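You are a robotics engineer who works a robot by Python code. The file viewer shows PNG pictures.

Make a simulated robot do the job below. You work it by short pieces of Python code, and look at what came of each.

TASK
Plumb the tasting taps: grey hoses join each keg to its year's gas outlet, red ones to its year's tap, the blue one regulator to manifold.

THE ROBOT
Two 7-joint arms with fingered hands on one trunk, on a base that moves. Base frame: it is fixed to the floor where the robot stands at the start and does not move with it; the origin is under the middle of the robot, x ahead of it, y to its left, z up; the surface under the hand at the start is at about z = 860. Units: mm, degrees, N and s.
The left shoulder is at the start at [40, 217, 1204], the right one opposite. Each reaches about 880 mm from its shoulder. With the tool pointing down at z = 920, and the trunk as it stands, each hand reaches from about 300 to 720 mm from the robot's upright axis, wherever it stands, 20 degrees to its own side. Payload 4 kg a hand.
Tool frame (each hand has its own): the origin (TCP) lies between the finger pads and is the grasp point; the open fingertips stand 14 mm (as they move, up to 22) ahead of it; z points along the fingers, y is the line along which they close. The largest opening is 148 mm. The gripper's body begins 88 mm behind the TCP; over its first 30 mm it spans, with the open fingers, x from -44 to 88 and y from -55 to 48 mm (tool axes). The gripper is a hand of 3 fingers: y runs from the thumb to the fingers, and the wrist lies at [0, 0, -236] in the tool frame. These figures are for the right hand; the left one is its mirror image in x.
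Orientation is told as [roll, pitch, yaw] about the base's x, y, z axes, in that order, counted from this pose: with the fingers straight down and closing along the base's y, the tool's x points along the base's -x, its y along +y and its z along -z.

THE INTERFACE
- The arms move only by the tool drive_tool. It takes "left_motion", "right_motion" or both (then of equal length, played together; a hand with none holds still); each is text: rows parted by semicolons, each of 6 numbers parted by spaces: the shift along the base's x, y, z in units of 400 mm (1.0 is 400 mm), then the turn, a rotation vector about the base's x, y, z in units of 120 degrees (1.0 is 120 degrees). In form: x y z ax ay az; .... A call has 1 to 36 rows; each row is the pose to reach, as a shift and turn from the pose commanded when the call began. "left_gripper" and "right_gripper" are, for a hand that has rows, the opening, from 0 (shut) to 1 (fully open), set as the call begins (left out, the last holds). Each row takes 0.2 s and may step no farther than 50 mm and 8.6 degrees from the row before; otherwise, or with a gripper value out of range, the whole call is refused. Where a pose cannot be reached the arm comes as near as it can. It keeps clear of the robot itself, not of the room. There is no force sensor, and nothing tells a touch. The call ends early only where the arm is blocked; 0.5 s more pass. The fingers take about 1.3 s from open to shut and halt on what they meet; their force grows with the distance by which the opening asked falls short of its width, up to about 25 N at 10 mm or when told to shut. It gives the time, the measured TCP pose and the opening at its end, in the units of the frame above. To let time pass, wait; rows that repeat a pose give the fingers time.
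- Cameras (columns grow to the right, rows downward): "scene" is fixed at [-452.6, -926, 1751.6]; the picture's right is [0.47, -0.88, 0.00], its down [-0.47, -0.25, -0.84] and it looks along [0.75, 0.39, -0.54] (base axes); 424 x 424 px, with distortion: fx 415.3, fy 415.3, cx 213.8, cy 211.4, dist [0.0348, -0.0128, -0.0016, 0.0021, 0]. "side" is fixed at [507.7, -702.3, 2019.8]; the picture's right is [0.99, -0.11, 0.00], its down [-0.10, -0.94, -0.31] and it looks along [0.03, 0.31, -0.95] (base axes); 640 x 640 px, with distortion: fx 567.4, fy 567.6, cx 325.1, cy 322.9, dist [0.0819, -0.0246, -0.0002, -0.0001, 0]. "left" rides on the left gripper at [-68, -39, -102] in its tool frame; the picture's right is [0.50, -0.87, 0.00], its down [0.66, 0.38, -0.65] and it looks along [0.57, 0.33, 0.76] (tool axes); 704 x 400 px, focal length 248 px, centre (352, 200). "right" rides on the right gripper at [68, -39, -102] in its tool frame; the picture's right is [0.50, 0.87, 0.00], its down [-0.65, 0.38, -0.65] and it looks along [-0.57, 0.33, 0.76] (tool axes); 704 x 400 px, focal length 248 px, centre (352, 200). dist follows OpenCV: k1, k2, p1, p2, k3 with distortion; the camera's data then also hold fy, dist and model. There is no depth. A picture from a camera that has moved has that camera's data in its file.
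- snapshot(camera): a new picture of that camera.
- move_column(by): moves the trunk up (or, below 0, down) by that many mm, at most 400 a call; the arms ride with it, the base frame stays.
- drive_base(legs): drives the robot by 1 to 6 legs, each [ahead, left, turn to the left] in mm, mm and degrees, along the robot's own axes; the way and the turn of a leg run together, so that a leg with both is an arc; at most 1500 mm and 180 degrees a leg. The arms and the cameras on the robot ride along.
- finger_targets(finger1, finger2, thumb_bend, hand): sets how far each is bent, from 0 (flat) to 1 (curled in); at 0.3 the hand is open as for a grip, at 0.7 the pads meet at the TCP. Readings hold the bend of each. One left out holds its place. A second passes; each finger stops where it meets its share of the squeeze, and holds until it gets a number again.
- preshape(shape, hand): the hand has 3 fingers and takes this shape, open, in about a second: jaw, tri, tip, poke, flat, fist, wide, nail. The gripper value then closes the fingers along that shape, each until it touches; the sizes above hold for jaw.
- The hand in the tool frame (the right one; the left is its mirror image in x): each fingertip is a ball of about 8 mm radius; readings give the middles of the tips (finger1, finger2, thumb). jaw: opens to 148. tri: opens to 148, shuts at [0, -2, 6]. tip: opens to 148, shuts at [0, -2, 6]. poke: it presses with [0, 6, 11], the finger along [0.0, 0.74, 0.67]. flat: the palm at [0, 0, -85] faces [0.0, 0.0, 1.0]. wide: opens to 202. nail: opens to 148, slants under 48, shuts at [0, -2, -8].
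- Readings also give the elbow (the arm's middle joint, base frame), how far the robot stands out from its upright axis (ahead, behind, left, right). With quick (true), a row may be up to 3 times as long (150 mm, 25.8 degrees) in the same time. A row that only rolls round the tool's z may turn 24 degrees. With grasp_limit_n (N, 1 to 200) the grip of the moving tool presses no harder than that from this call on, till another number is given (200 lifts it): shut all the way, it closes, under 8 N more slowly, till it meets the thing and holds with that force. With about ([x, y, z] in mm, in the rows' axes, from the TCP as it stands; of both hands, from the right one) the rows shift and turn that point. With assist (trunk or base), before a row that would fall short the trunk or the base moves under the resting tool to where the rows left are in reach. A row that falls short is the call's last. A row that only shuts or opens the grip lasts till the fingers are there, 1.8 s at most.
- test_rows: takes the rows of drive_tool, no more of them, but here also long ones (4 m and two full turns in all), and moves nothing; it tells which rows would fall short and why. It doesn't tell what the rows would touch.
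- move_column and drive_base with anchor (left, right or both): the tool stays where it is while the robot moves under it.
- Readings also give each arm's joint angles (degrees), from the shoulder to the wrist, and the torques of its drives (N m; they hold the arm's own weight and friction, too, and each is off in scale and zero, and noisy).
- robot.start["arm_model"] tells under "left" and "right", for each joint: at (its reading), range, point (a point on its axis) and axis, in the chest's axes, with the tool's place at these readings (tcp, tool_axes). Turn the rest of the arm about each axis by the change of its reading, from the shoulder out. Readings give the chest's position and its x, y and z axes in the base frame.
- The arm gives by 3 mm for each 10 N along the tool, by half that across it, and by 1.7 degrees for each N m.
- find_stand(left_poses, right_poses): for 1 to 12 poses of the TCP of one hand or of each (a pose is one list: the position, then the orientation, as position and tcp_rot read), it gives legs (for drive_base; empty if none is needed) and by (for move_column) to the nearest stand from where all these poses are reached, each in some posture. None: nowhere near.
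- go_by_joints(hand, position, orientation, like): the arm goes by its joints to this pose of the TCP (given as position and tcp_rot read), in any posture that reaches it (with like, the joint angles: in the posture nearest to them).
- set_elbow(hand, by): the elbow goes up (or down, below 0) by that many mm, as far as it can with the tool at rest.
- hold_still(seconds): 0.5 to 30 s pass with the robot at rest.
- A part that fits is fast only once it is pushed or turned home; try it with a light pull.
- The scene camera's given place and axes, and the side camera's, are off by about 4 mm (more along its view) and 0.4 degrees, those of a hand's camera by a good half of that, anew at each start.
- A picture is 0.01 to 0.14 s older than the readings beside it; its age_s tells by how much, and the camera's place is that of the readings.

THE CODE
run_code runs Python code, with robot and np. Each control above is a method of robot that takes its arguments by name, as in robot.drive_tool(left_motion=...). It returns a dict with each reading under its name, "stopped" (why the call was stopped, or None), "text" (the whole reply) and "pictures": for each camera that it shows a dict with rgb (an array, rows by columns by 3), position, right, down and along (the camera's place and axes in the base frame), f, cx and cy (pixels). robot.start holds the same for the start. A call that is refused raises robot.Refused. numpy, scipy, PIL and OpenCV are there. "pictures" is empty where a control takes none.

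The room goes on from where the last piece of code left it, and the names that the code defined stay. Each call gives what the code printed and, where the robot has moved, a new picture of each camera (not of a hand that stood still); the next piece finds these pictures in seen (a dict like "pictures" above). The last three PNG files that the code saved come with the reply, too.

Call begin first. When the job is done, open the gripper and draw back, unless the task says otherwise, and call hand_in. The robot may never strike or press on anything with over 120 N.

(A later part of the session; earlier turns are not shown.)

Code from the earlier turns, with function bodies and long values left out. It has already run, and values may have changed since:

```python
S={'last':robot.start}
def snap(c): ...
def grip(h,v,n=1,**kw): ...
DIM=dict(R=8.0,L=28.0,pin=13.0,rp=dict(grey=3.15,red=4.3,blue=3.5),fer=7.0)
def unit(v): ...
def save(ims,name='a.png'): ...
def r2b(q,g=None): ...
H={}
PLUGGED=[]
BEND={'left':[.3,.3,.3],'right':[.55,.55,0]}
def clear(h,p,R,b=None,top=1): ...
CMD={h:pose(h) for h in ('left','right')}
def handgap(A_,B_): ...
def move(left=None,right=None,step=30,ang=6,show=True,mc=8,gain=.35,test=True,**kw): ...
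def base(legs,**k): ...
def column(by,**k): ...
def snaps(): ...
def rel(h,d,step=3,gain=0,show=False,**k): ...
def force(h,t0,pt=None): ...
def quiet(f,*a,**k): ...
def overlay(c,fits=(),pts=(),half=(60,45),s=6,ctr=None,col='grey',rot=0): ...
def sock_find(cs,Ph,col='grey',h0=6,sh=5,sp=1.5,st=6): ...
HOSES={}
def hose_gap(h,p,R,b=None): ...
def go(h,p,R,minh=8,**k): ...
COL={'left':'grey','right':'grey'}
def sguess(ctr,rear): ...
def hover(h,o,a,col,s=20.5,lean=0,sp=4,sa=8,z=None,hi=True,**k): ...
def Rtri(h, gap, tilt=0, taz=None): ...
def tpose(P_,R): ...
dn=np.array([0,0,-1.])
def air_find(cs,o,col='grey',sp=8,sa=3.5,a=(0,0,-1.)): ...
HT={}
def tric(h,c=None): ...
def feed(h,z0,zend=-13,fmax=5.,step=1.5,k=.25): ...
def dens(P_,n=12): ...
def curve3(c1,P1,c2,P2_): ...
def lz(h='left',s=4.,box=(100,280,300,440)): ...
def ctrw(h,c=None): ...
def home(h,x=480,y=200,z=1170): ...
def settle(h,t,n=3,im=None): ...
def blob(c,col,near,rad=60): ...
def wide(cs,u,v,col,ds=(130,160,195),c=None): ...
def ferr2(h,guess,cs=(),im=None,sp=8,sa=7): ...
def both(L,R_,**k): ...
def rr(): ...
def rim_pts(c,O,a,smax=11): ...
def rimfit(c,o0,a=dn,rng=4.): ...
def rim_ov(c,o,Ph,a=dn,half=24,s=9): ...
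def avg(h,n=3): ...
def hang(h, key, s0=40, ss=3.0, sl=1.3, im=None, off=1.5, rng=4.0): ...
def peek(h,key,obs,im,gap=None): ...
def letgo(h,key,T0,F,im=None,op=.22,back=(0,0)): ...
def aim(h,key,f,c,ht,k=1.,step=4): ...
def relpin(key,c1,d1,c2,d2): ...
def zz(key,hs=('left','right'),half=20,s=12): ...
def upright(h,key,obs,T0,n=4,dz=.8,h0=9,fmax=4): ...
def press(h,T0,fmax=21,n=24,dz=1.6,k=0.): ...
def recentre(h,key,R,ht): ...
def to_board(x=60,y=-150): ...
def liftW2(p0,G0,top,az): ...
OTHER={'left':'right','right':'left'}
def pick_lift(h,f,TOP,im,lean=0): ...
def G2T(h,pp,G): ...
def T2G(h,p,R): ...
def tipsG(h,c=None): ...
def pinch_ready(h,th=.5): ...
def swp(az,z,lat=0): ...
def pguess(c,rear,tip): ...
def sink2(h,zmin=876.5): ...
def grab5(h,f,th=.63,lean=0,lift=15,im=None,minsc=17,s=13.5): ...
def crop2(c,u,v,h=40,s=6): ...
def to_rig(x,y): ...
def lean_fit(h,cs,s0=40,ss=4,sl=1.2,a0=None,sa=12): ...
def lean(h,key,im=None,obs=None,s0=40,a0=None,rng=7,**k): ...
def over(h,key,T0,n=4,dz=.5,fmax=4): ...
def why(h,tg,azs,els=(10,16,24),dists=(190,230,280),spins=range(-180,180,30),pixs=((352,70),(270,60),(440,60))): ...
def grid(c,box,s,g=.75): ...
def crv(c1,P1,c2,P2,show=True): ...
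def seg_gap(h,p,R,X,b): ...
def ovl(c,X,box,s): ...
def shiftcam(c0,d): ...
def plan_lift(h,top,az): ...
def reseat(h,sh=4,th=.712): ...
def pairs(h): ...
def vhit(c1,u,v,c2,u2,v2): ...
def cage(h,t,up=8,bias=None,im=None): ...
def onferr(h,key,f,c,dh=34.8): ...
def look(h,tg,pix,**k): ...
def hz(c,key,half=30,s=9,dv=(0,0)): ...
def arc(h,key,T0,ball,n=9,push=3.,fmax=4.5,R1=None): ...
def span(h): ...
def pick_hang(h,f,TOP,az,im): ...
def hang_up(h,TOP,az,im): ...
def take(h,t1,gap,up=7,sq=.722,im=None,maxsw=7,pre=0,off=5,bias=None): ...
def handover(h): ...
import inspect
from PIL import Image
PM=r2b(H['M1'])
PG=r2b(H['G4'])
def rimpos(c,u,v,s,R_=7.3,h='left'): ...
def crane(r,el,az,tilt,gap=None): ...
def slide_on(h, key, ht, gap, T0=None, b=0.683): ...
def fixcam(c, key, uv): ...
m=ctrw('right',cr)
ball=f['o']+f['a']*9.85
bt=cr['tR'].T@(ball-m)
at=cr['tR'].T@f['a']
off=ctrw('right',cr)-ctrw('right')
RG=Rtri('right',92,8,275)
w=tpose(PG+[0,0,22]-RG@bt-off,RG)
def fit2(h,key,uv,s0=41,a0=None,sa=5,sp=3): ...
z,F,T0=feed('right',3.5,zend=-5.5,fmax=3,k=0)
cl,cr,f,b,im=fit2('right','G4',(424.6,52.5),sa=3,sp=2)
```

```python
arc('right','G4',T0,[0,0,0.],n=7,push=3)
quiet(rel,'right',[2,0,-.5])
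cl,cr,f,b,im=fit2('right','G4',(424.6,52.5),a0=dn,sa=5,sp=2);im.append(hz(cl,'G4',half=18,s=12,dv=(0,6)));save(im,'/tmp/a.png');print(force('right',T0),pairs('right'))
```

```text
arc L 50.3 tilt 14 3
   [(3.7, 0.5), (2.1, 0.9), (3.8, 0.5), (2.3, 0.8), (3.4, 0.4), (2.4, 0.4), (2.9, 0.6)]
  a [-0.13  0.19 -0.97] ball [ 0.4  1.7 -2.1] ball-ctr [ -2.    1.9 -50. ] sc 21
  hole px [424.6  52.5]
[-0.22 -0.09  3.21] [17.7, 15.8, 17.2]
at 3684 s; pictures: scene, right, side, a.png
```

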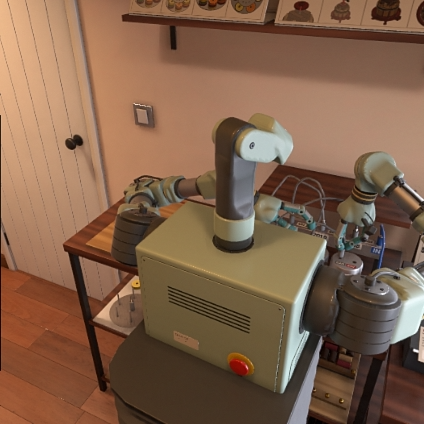

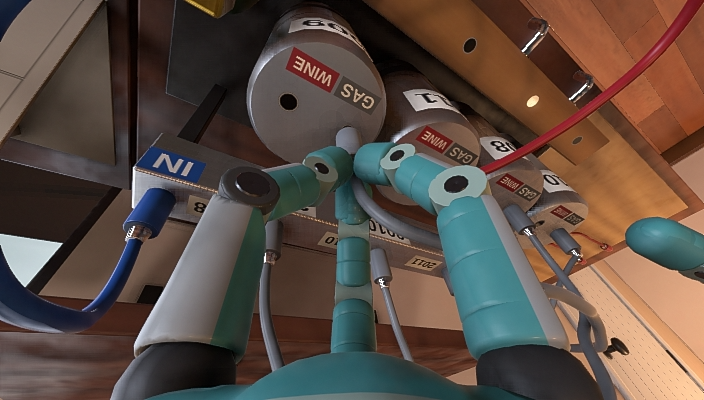

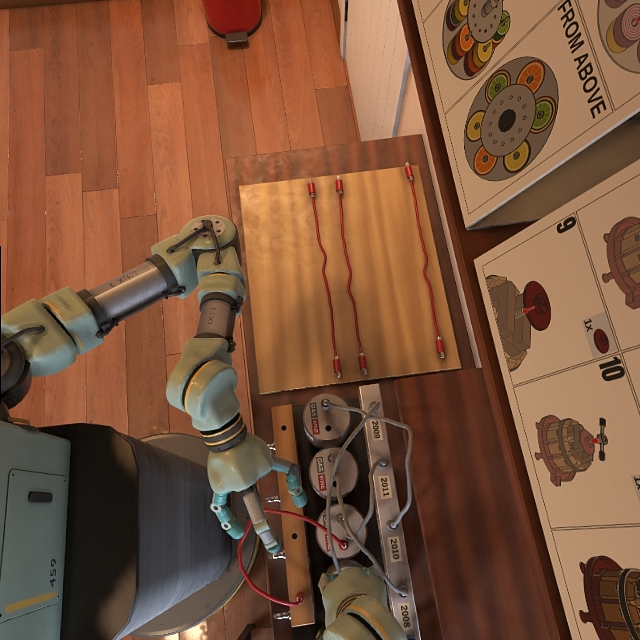

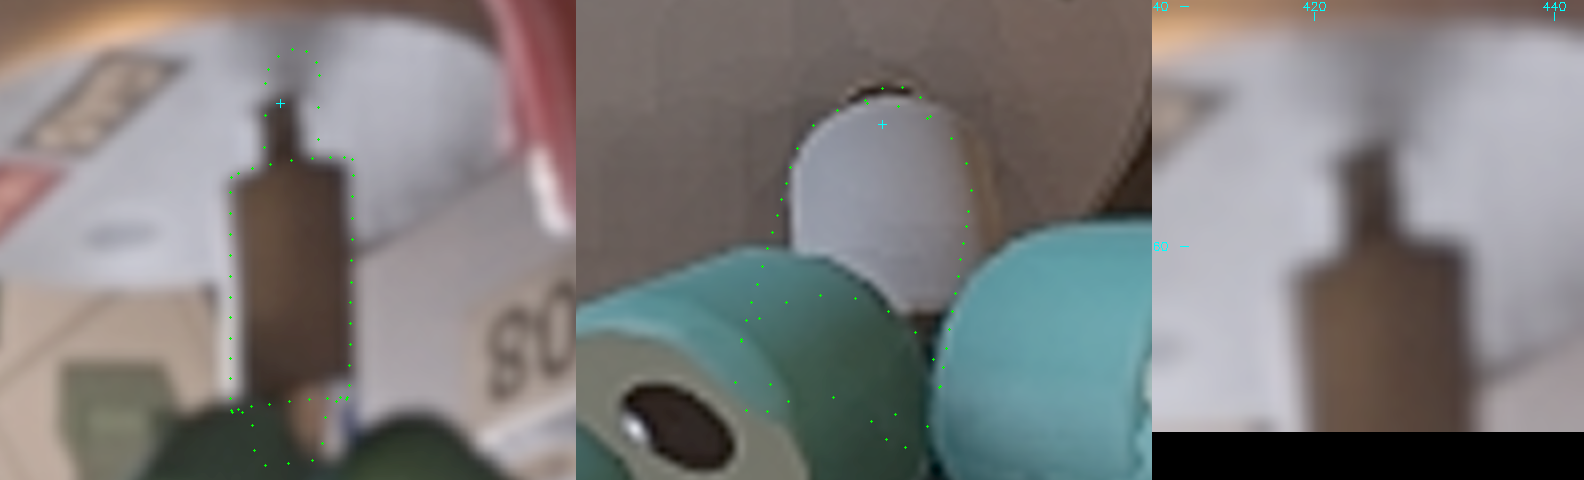

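```python
def sock2(h,key,h0,uv,st=6):
    Ph=r2b(H[key]);c=avg(h,2);co=avg(OTHER[h],2);co=fixcam(co,key,uv) if uv is not None else co;f=sock_find([c,co],Ph,COL[h],h0=h0,sh=3,sp=.5,st=st)
    ctr=c['tp']+c['tR']@tric(h,c)-Ph;top=f['o']-f['a']*33.7-Ph
    print('  ',key,'gap %.1f'%f['h'],'a',f['a'].round(2),'sc %.0f'%f['sc'],'top',top.round(1),'grip',ctr.round(1),pairs(h))
    return c,f,top,ctr,[overlay(c,[f],pts=[Ph],half=(30,30),s=8,col=COL[h]),overlay(co,[f],pts=[Ph],half=(30,30),s=8,col=COL[h])]
quiet(rel,'right',[-2,0,0])
F=press('right',T0,fmax=8,dz=1.0)
c,f,top,ctr,im=sock2('right','G4',7,(424.6,52.5));save(im,'/tmp/a.png')
```

```text
press [3.1, 4.5, 5.5, 4.7, 5.4, 5.9, 7.0, 7.8, 8.6] lat [-0.3 -0.1]
   G4 gap 4.6 a [-0.2   0.14 -0.97] sc 19 top [ 7.7 -5.1 37.1] grip [ 1.3  0.3 41.6] [17.4, 14.8, 17.2]
at 3689 s; pictures: scene, right, side, a.png
```

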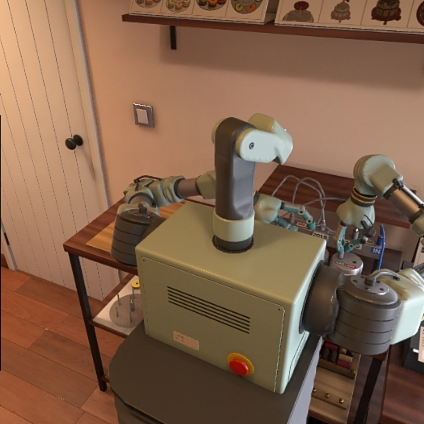

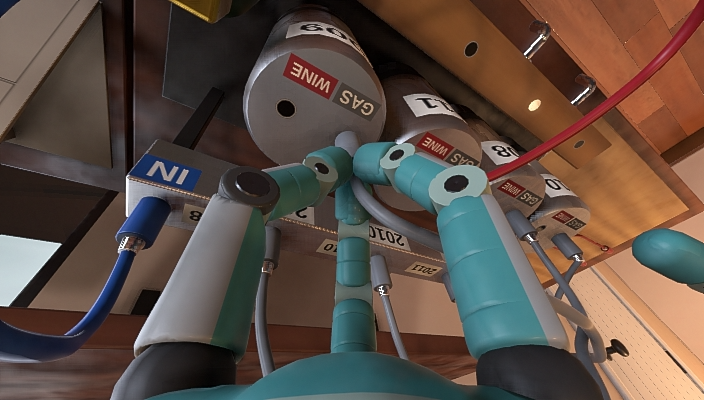

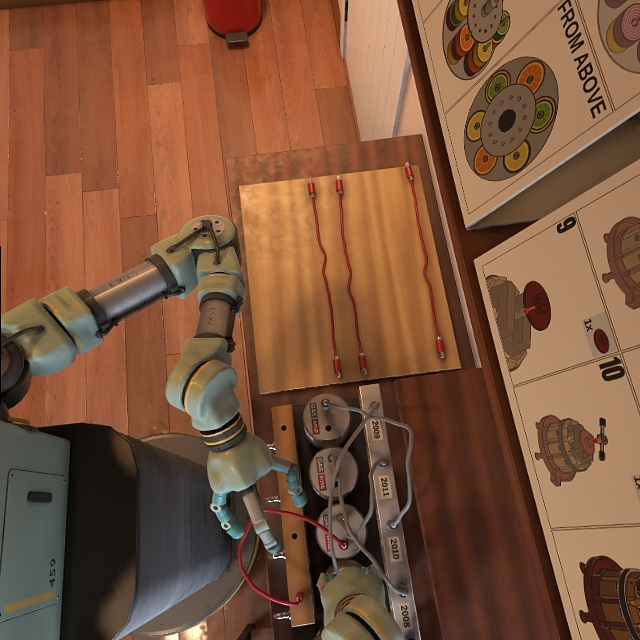

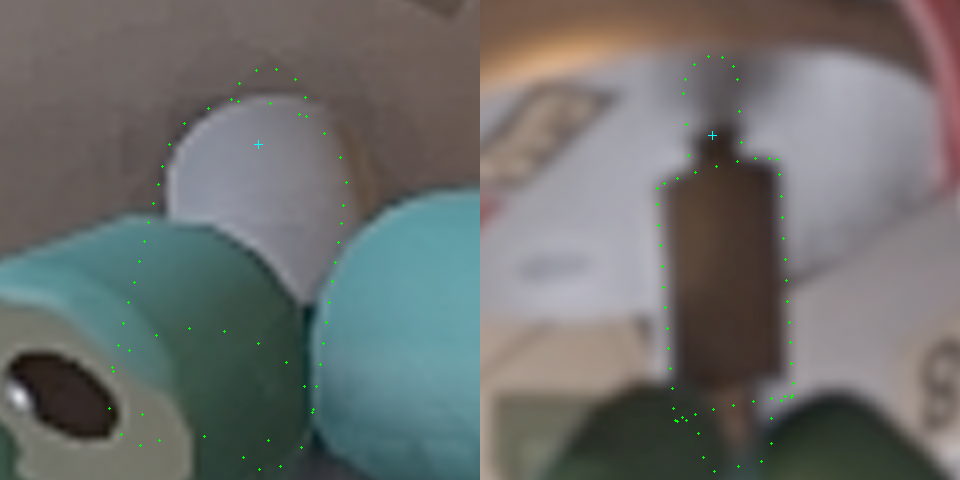

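```python
F=press('right',T0,fmax=21,dz=1.5)
c,f,top,ctr,im=sock2('right','G4',1,(424.6,52.5),st=4);save(im,'/tmp/a.png')
```

```text
press [9.9, 11.7, 14.4, 16.5, 18.6, 20.3, 15.5, 16.8, 19.8, 21.8] lat [-0.3 -3.8]
no holes
   G4 gap -0.2 a [-0.06 -0.02 -1.  ] sc 16 top [ 2.7  0.5 33.4] grip [ 0.7 -0.2 33.9] [16.8, 14.0, 16.9]
at 3696 s; pictures: scene, right, side, a.png
```

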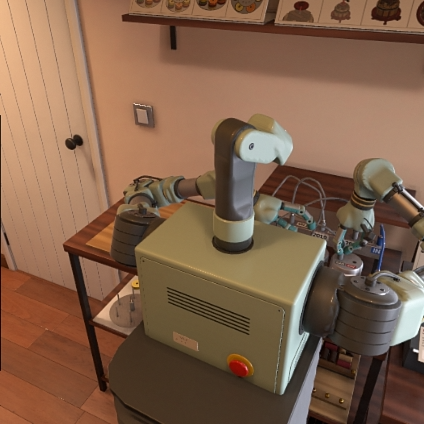

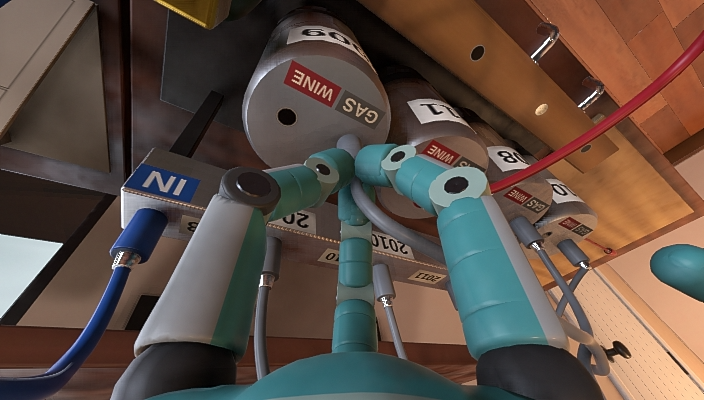

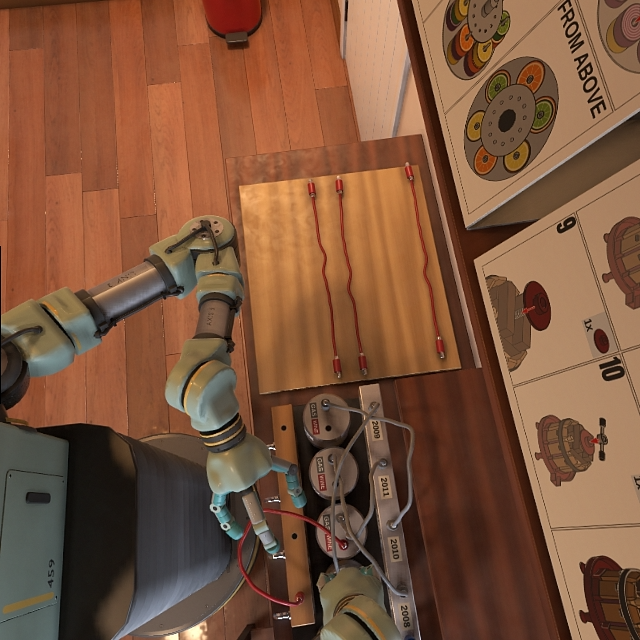

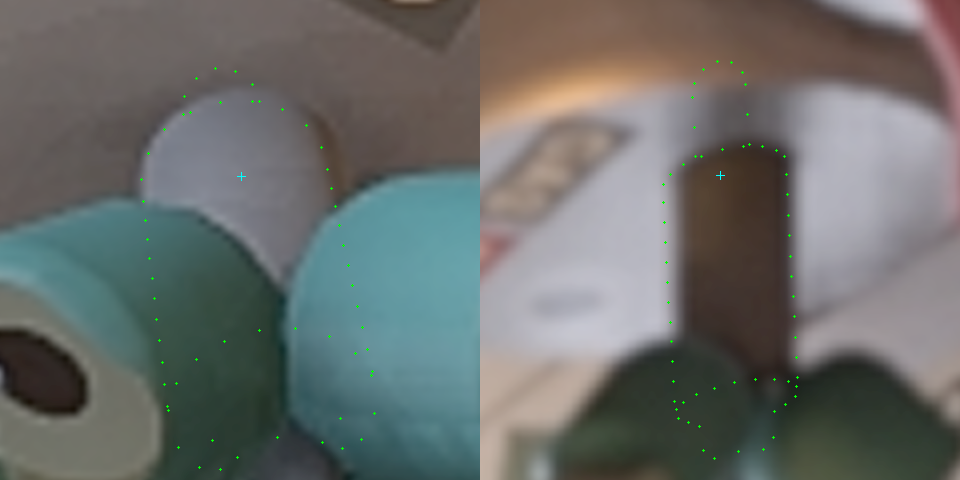

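```python
im=[];c,f=letgo('right','G4',T0,F,im,op=.2,back=(0,-.5))
c,f,top,ctr,im=sock2('right','G4',0,(424.6,52.5),st=4);save(im,'/tmp/a.png')
```

```text
pull [8.3, 6.9, 4.7, 2.5, 1.5, -0.8, -4.2]
   G4 gap -0.4 x [ 0.51 -0.6  -0.38  0.95 -1.3 ] sc 26.6 holes 3 [-1.27 -0.86 -1.1 ]
no holes
   G4 gap -1.0 a [ 0.01 -0.04 -1.  ] sc 25 top [ 0.5  0.7 32.6] grip [ 1.3  0.4 49.3] [40.1, 39.7, 39.3]
at 3704 s; pictures: scene, right, side, a.png
```

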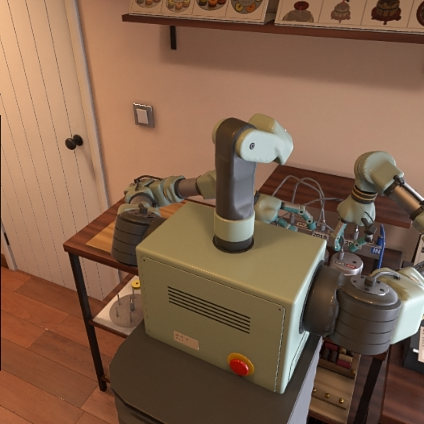

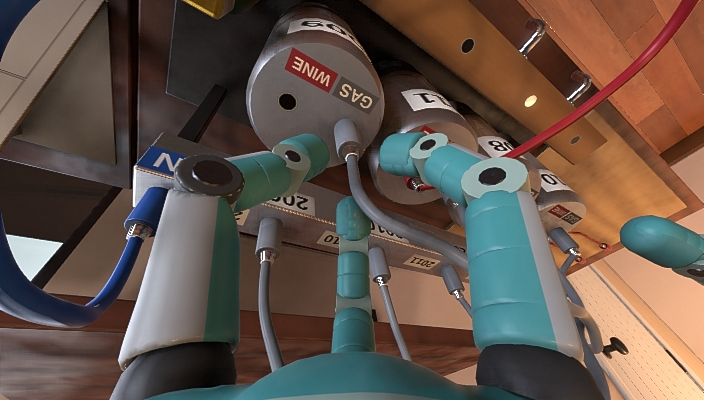

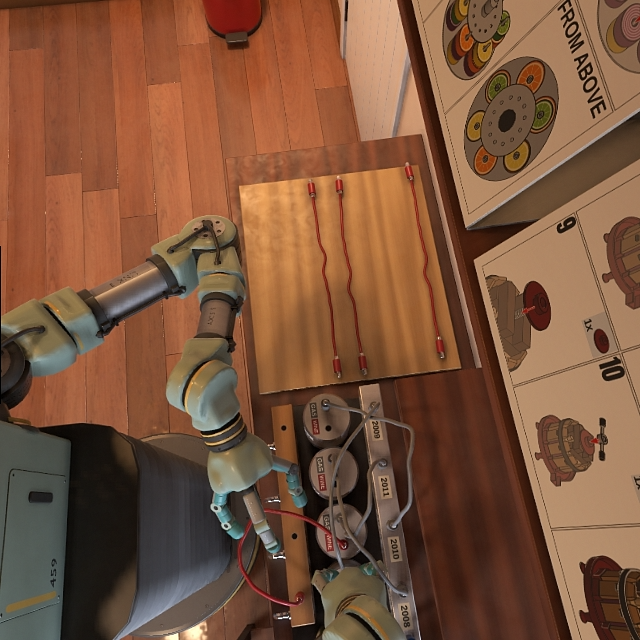

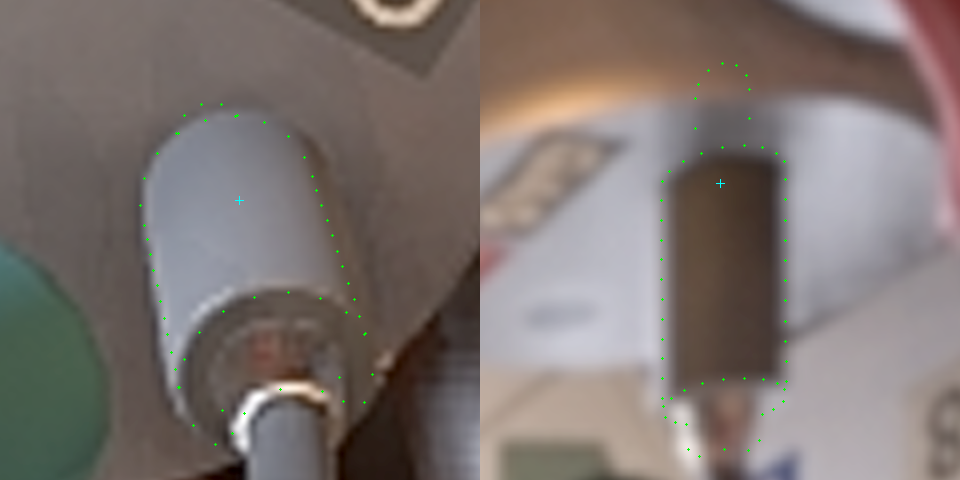

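```python
PLUGGED.append('G4')
grip('right',.3);BEND['right']=[.7-.385*.3]*3
p0=ctrw('right')
for d in ([-3,-12,30],[-10,-25,65],[-40,-30,110]):
    w=tpose(p0+d,RG);print(hose_gap('right',*w),clear('right',*w));move(right=w,step=5,show=False)
go('left',CMD['left'][0]+[-10,110,60],None,step=10)
move(right=tpose([420,-900,1200],Rtri('right',80,15)),step=10,show=False)
s_=snaps();ss=[snap('scene') for i in range(3)];sc=dict(ss[-1]);sc['rgb']=np.mean([s['rgb'] for s in ss],0).astype(np.uint8)
save([grid(s_,(380,640,230,440),3,g=.8),grid(sc,(160,290,250,400),5,g=.8)],'/tmp/a.png')
```

```text
-1.2086207212565867 (42.9, 'plugG4', 'f2_2')
9.366683455205504 (74.0, 'plugM4', 'f2_2')
47.70468601097591 (121.2, 'plugG4', 'f2_2')
at 3717 s; pictures: scene, right, left, side, a.png
```

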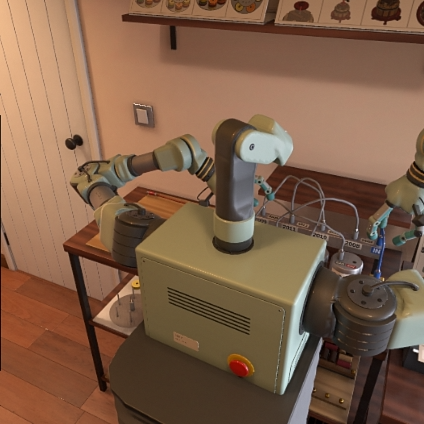

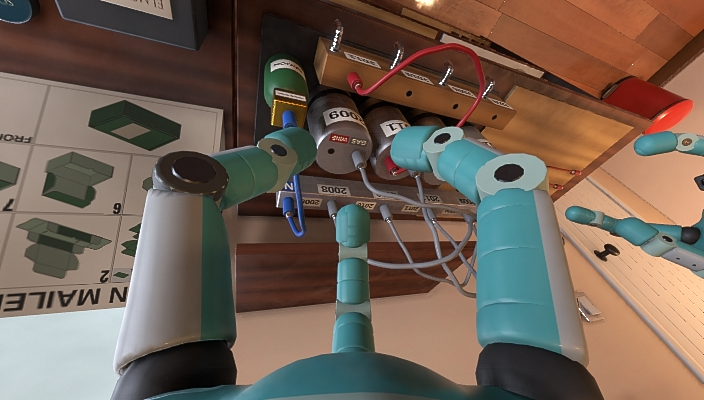

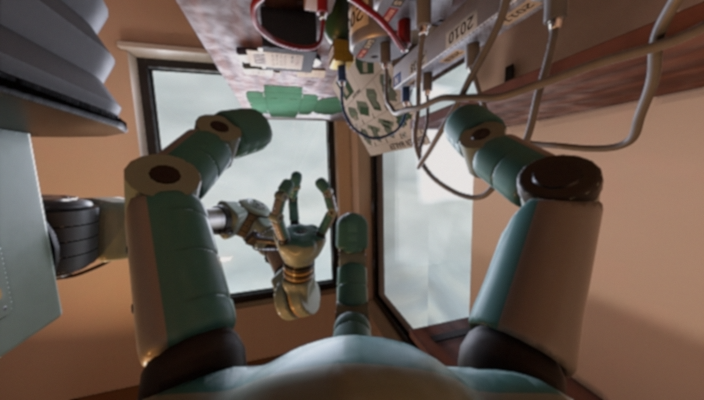

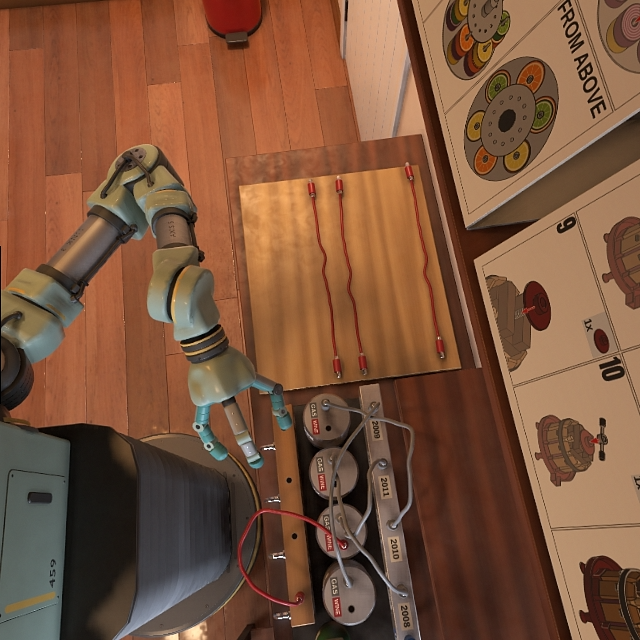

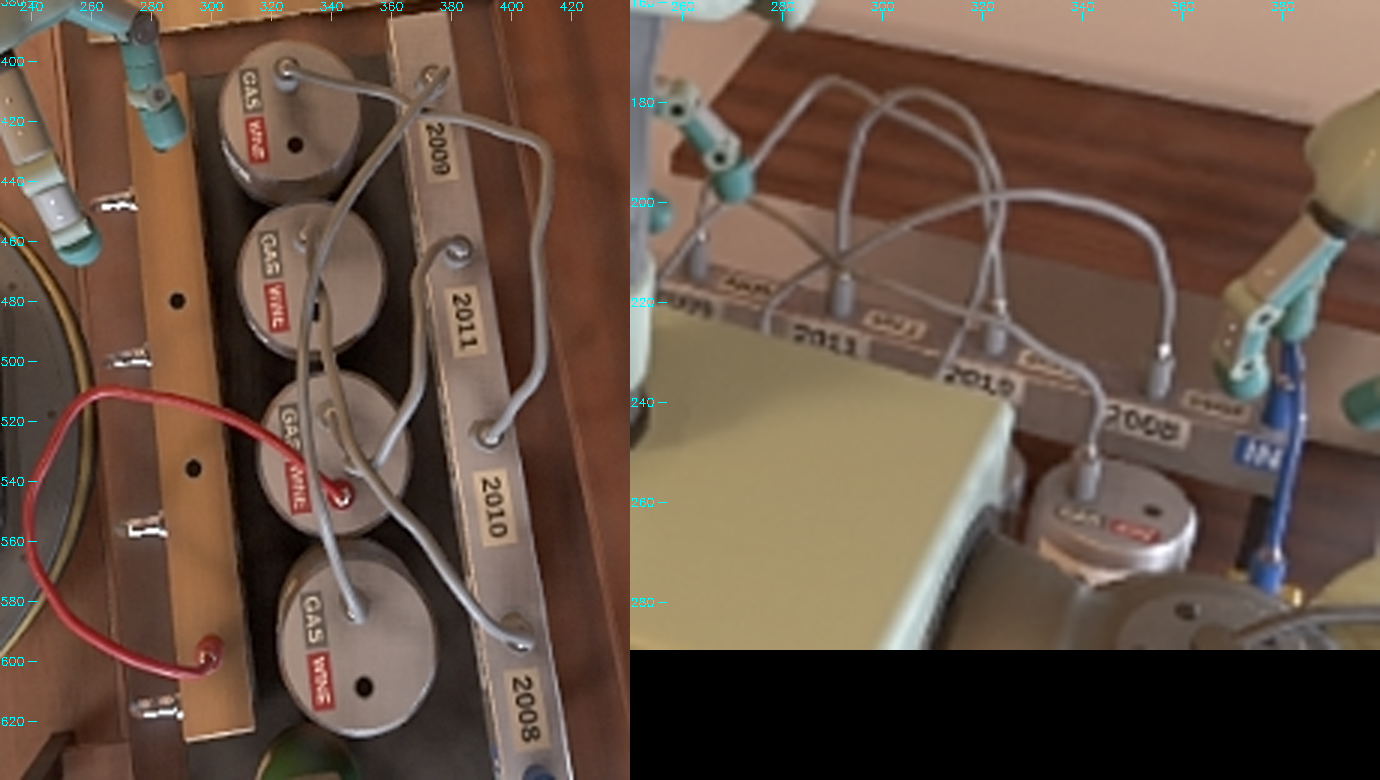

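```python
out=curve3(s_,[(372,411),(355,430),(342,452),(335,475),(332,505),(333,535),(341,565)],sc,[(263,203),(268,197),(275,200),(285,208),(297,216),(310,221),(325,224),(337,232),(343,239),(343,246)])
for o in out: print(o[0].round(),round(o[1],1),o[2])
HOSES['D']=dens([PM+[0,0,34],PM+[6,0,70]]+[o[0] for o in out[1:]]+[PG+[0,0,34]])
b=S['last']['robot x, y, heading'];base([[-150-b[0],0,0]])
grip('left',.5);grip('right',.5);BEND['left']=[.51]*3;BEND['right']=[.51]*3
home('left');home('right')
b=S['last']['robot x, y, heading'];base([[0,-150-b[1],-b[2]]])
b=S['last']['robot x, y, heading'];base([[30-b[0],-150-b[1],-b[2]]]);column(1190-S['last']['chest position'][2])
S['side']=snaps();Image.fromarray(S['side']['rgb'][140:400,220:480]).resize((780,780),Image.LANCZOS).save('/tmp/a.png')
```

```text
[ 599. -555. 1101.] 0.2 8
[ 566. -585. 1122.] 1.1 15
[ 543. -617. 1124.] 0.5 26
[ 528. -649. 1118.] 0.1 39
[ 519. -692. 1111.] 0.7 57
[ 516. -733. 1114.] 0.3 74
[ 524. -776. 1102.] 0.2 94
base [-151.8, -688.6, 0.3] None
plan [100.  57. -78. 125. 116. -96.  69.] 0.0
left [ 327.7 -486.8 1170.1] [  30.1    0.1 -120.1] gap 74.3 q [100  57 -78 126 116 -96  69] elb [ 107 -186 1304]
plan [100.  56. -78. 125. 116. -96.  70.] 0.0
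right [ 328.8 -887.9 1170.7] [ 29.8   0.1 -60.1] gap 72.3 q [100  56 -78 126 116 -96  71] elb [  113 -1196  1304]
base [-149.5, -163.7, 0.1] None
base [26.5, -146.5, 0.3] None
chest [34.7, -144.5, 1191.1] None
at 3733 s; pictures: scene, right, left, side, a.png
```

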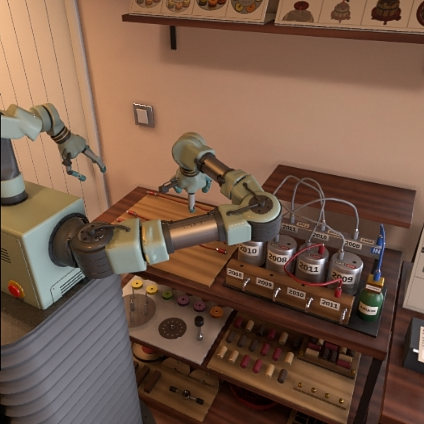

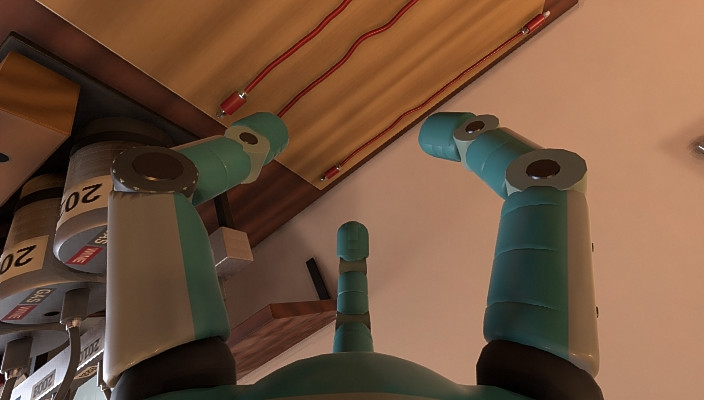

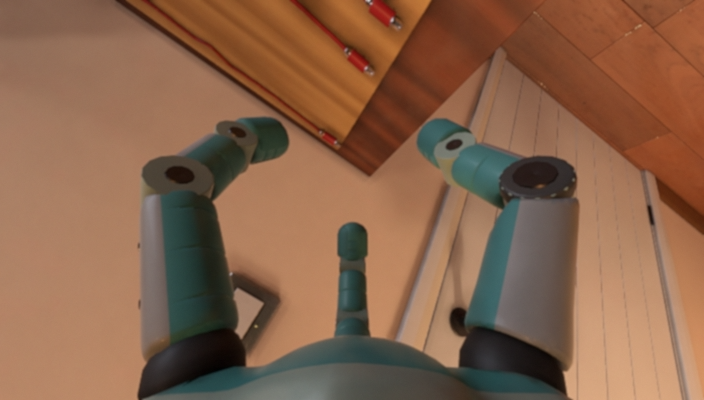

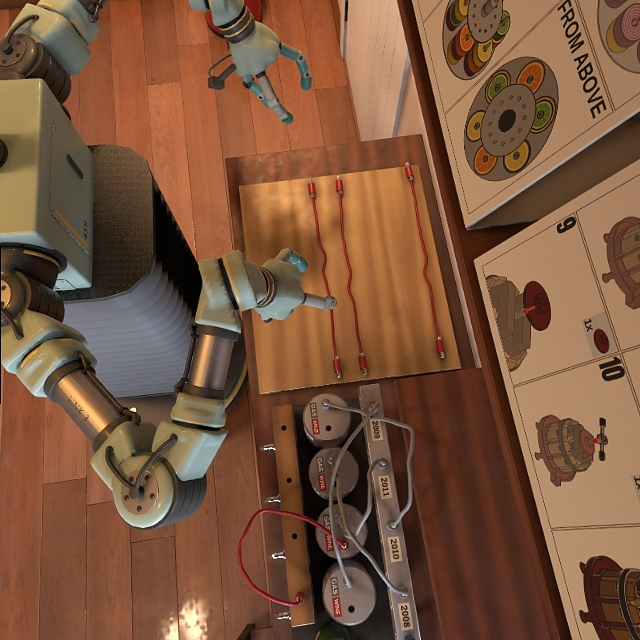

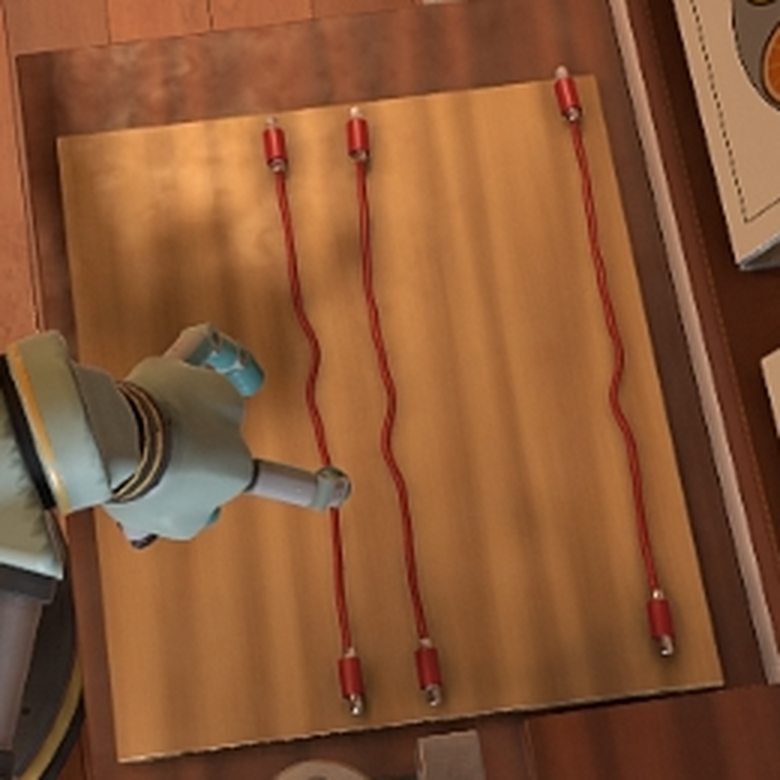

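```python
DIM['R']=8.0
move(right=tpose([530,-330,1120],Rtri('right',65,32)),show=False,step=20);grip('right',.5)
pinch_ready('left')
o,a=sguess((275,143),(278,168));print(o,a)
c,f=hover('left',o,a,'red',s=13.5,sp=5)
save(overlay(c,[f],half=(60,50),s=5,col='red'),'/tmp/a.png')
```

```text
[548.1   20.57 875.7 ] [-0.01  1.    0.  ]
left hover [547.57  11.85 875.8 ] [-0.04  1.    0.03] 33.9
at 3744 s; pictures: scene, right, left, side, a.png
```

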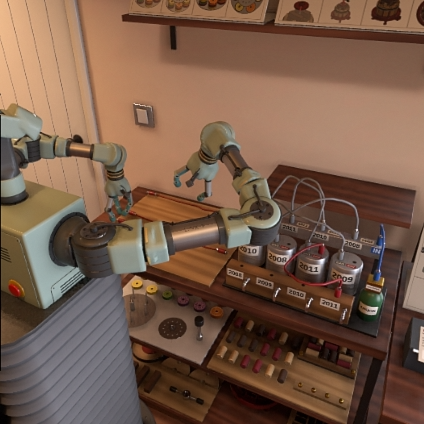

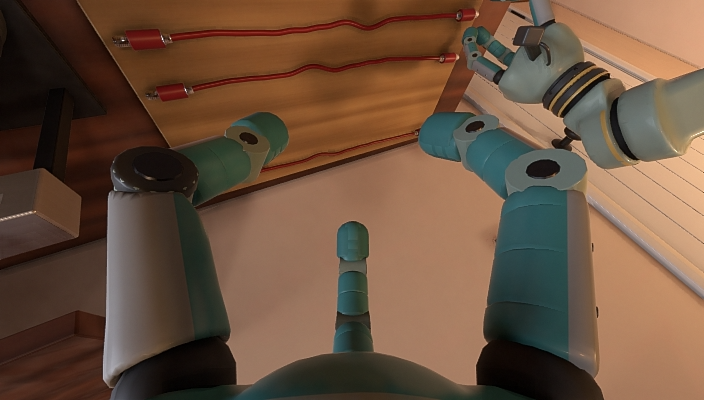

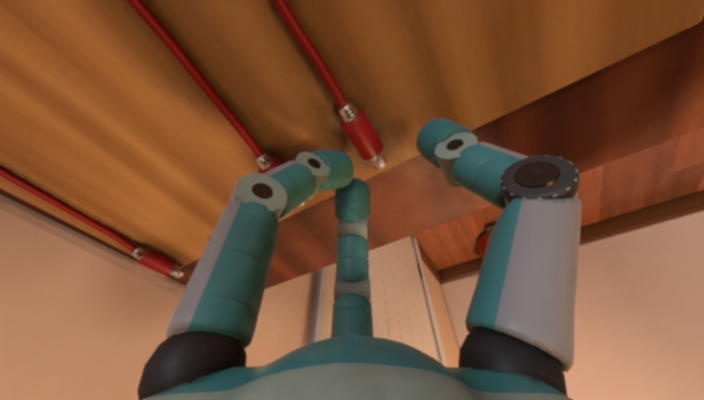

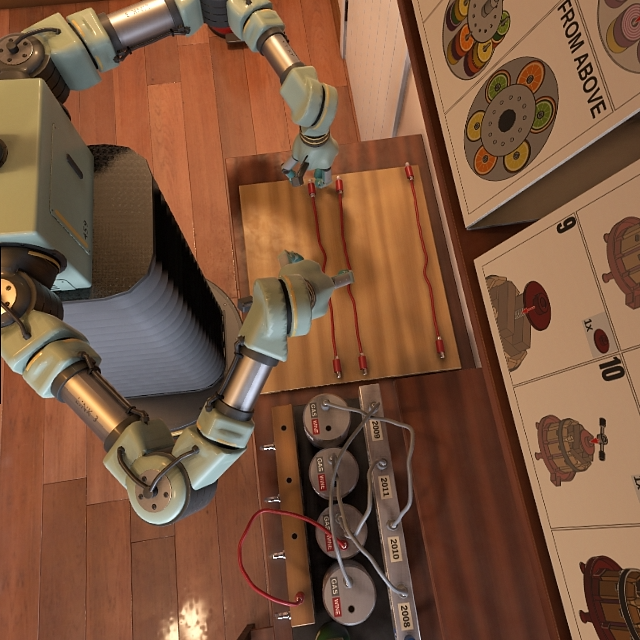

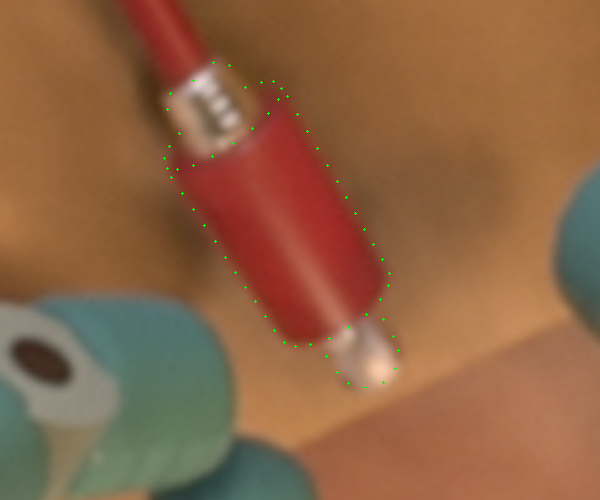

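```python
im=[];grab5('left',f,th=.645,im=im);print(span('left'))
if 25<span('left')<30:
    t1=hang_up('left',[605,-170,1365],-25,im)
    t1,sw=settle('right',t1,3,im);print(t1,sw)
save(im,'/tmp/a.png')
```

```text
left low [ 0.66 13.69 22.33] [ 0.    1.   -0.04] 35.5
  sink [882.3 880.7 881.  880.9 880.9 877.3 878.4 878.2] [ 0.1 -0.4 -0.5 -0.8  0.1 -0.   1.5]
Traceback (most recent call last):
  File "code511", line 1, in <module>
    im=[];grab5('left',f,th=.645,im=im);print(span('left'))
          ~~~~~^^^^^^^^^^^^^^^^^^^^^^^^
  File "code293", line 18, in grab5
    ft(h,None,None,th);tl(h,' shut');quiet(rel,h,[0,0,lift],step=3.5);tl(h,' lift')
                       ~~^^^^^^^^^^^
TypeError: 'int' object is not callable
at 3751 s; pictures: scene, left, side
```

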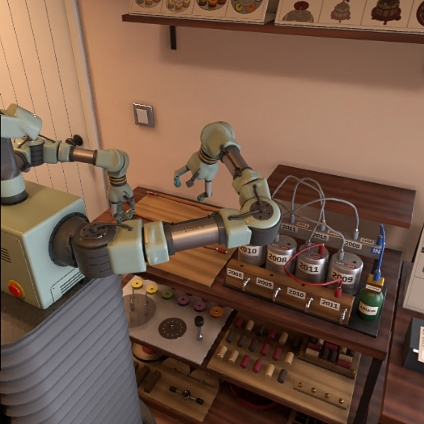

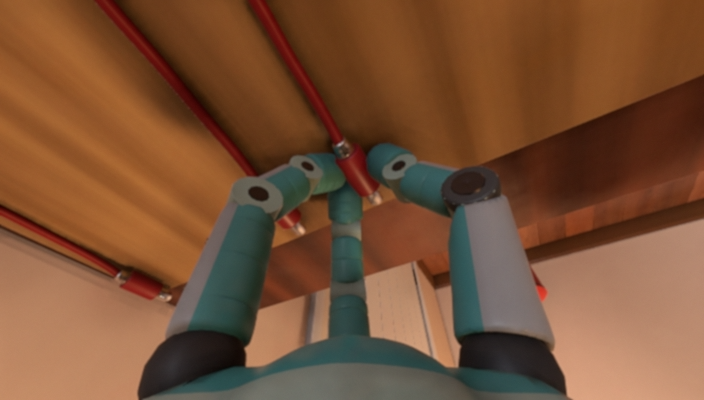

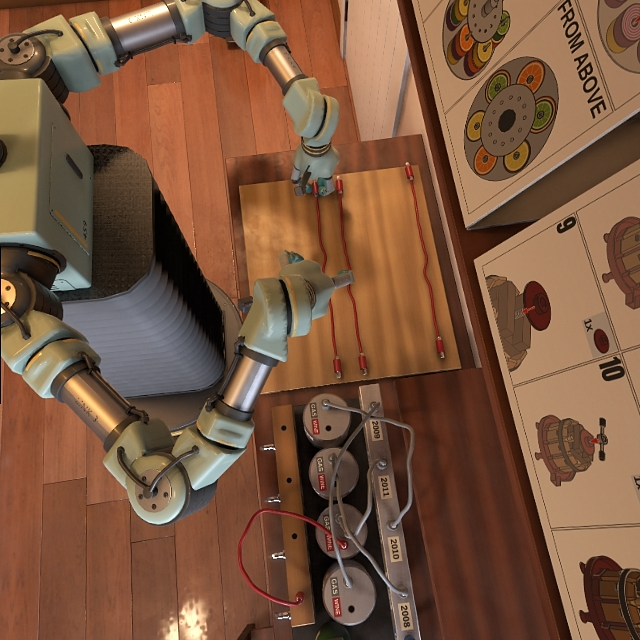

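```python
import ast,types,textwrap
def tl(h,s=''): print(s,np.round(S['last'][h+'_fingertips'],1).tolist(),'span %.1f'%span(h))
def clash():
    for n,fn in list(globals().items()):
        if isinstance(fn,types.FunctionType) and fn.__globals__ is globals():
            try: t=ast.parse(textwrap.dedent(inspect.getsource(fn)))
            except Exception: continue
            for x in ast.walk(t):
                if isinstance(x,ast.Call) and isinstance(x.func,ast.Name) and x.func.id in globals() and not callable(globals()[x.func.id]) and x.func.id not in fn.__code__.co_varnames+fn.__code__.co_cellvars: print(n,x.func.id)
clash()
tl('left');quiet(rel,'left',[0,0,15],step=3.5);tl('left')
save(lz('left',3),'/tmp/a.png')
```

```text
[[-7.0, 8.8, 7.0], [7.3, 9.3, 7.2], [0.1, -18.2, 6.7]] span 27.2
 [[-7.2, 1.8, 5.7], [7.1, 2.3, 5.0], [0.4, -25.4, 5.3]] span 27.4
[[-7, 2, 6], [7, 2, 5], [0, -25, 5]]
at 3753 s; pictures: scene, left, side, a.png
```

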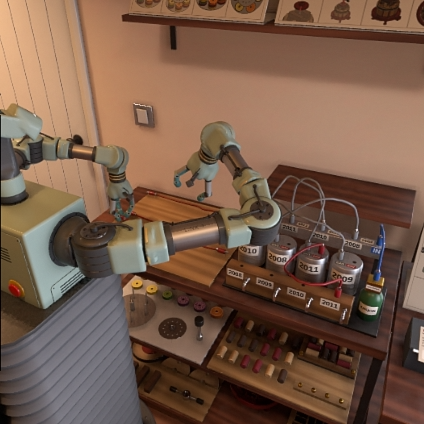

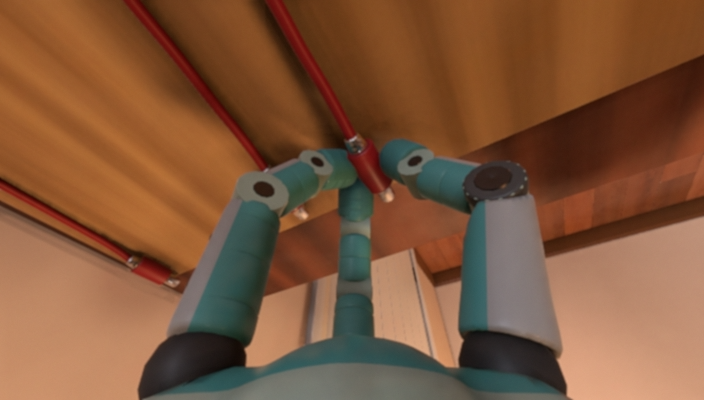

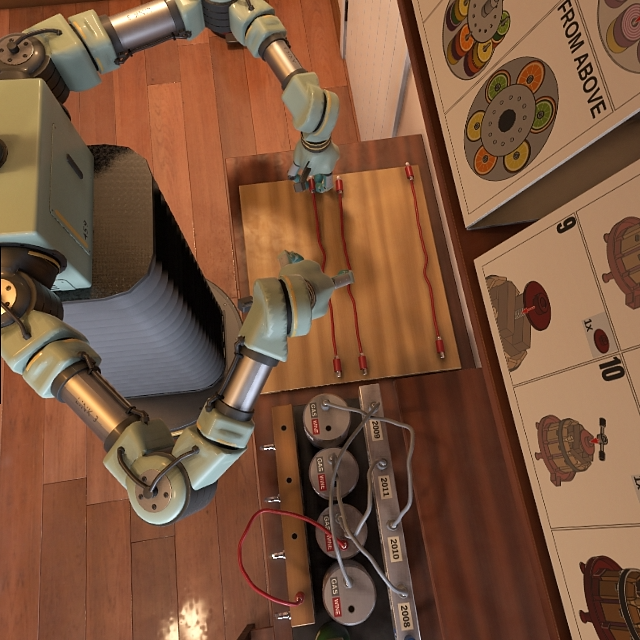

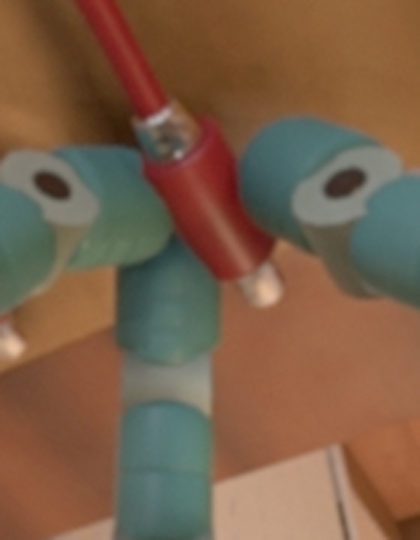

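```python
im=[];t1=hang_up('left',[605,-170,1365],-25,im)
t1,sw=settle('right',t1,3,im);print(t1,sw)
save(im,'/tmp/a.png')
```

```text
(array([ 128.,   24., -101.,  119.,   49.,  -74.,   33.]), np.float64(0.0), [161, 129, 135, 178])
 up [[-7.2, 1.8, 5.7], [7.1, 2.3, 5.0], [0.4, -25.4, 5.3]] span 27.4
  top [ 612.7 -163.7  959.7] tool [ 7.2 44.1 46.6] a [-0.07 -0.06 -1.  ] sc 40 t 3770.8
  top [ 614.  -162.3  958.6] tool [ 6.6 45.  48.4] a [-0.09 -0.09 -0.99] sc 41 t 3770.8
  top [ 614.1 -162.3  958.6] tool [ 6.5 45.1 48.5] a [-0.09 -0.07 -0.99] sc 41 t 3771.3
  top [ 614.1 -162.1  958.5] tool [ 6.6 45.2 48.6] a [-0.09 -0.1  -0.99] sc 41 t 3771.8
[ 614.08 -162.26  958.57] [0.18 0.21 0.15]
at 3772 s; pictures: scene, right, left, side, a.png
```

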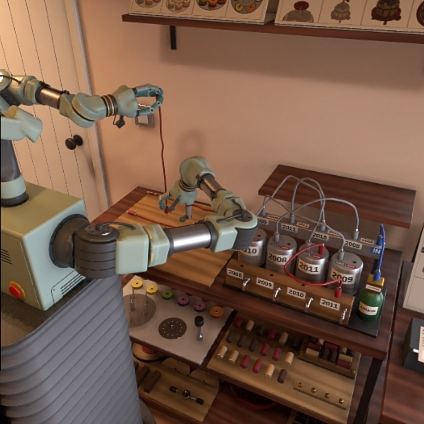

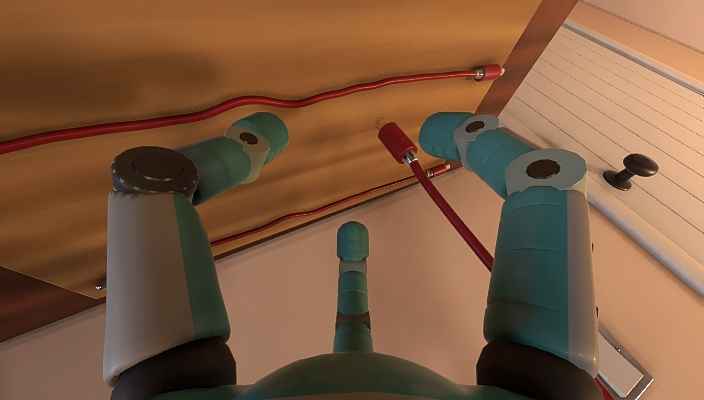

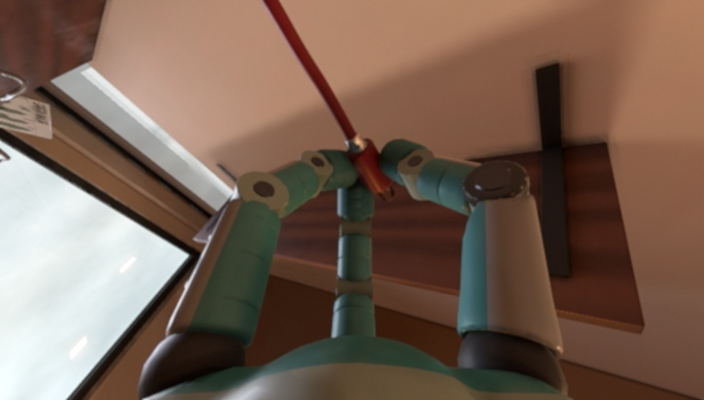

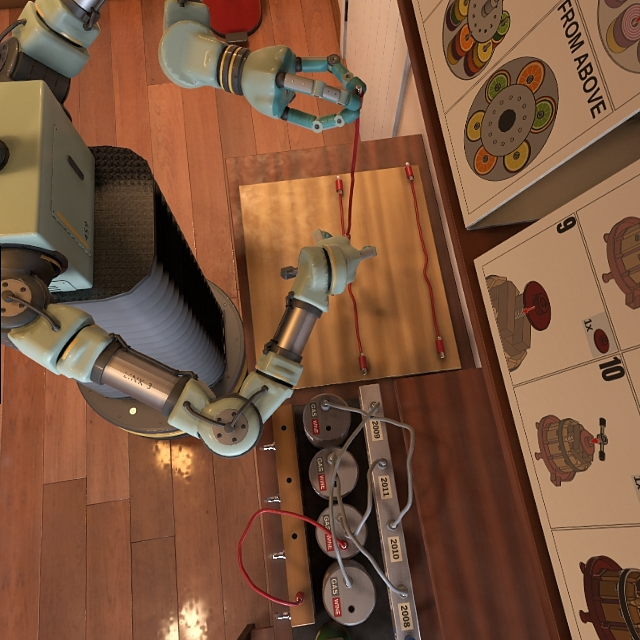

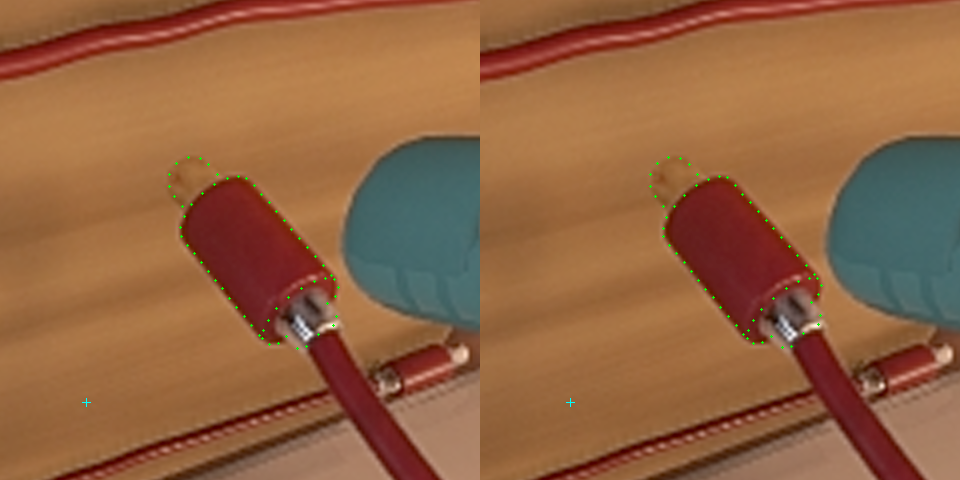

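```python
im=[];ok=take('right',t1,65,im=im,up=6);save(im,'/tmp/a.png');print(ok,S['last']['right_fingertips'])
```

```text
top [ 614.3 -165.8  958.8] tool [-5.7 -1.6  8.4] a [-0.1  -0.05 -0.99] sc 40 t 3773.6
  top [ 613.9 -165.8  958.5] tool [-6.4 -1.2  8.8] a [-0.1  -0.05 -0.99] sc 41 t 3774.1
  top [ 613.  -166.6  959.3] tool [-5.9 -1.5  7.6] a [-0.1  -0.04 -0.99] sc 41 t 3774.6
  swing [1.3 0.8 0.8]
  trim [-0.  -3.1  3.3]
[[11, 7, 8], [-28, 16, 6], [0, -10, 5]]
  chuck pairs [18.0, 14.1, 16.5]
[[8, 2, 5], [-9, 4, 5], [0, -9, 6]]
True [[8.5, 2.3, 5.1], [-9.4, 4.5, 5.4], [0.1, -8.9, 6.3]]
at 3779 s; pictures: scene, right, left, side, a.png
```

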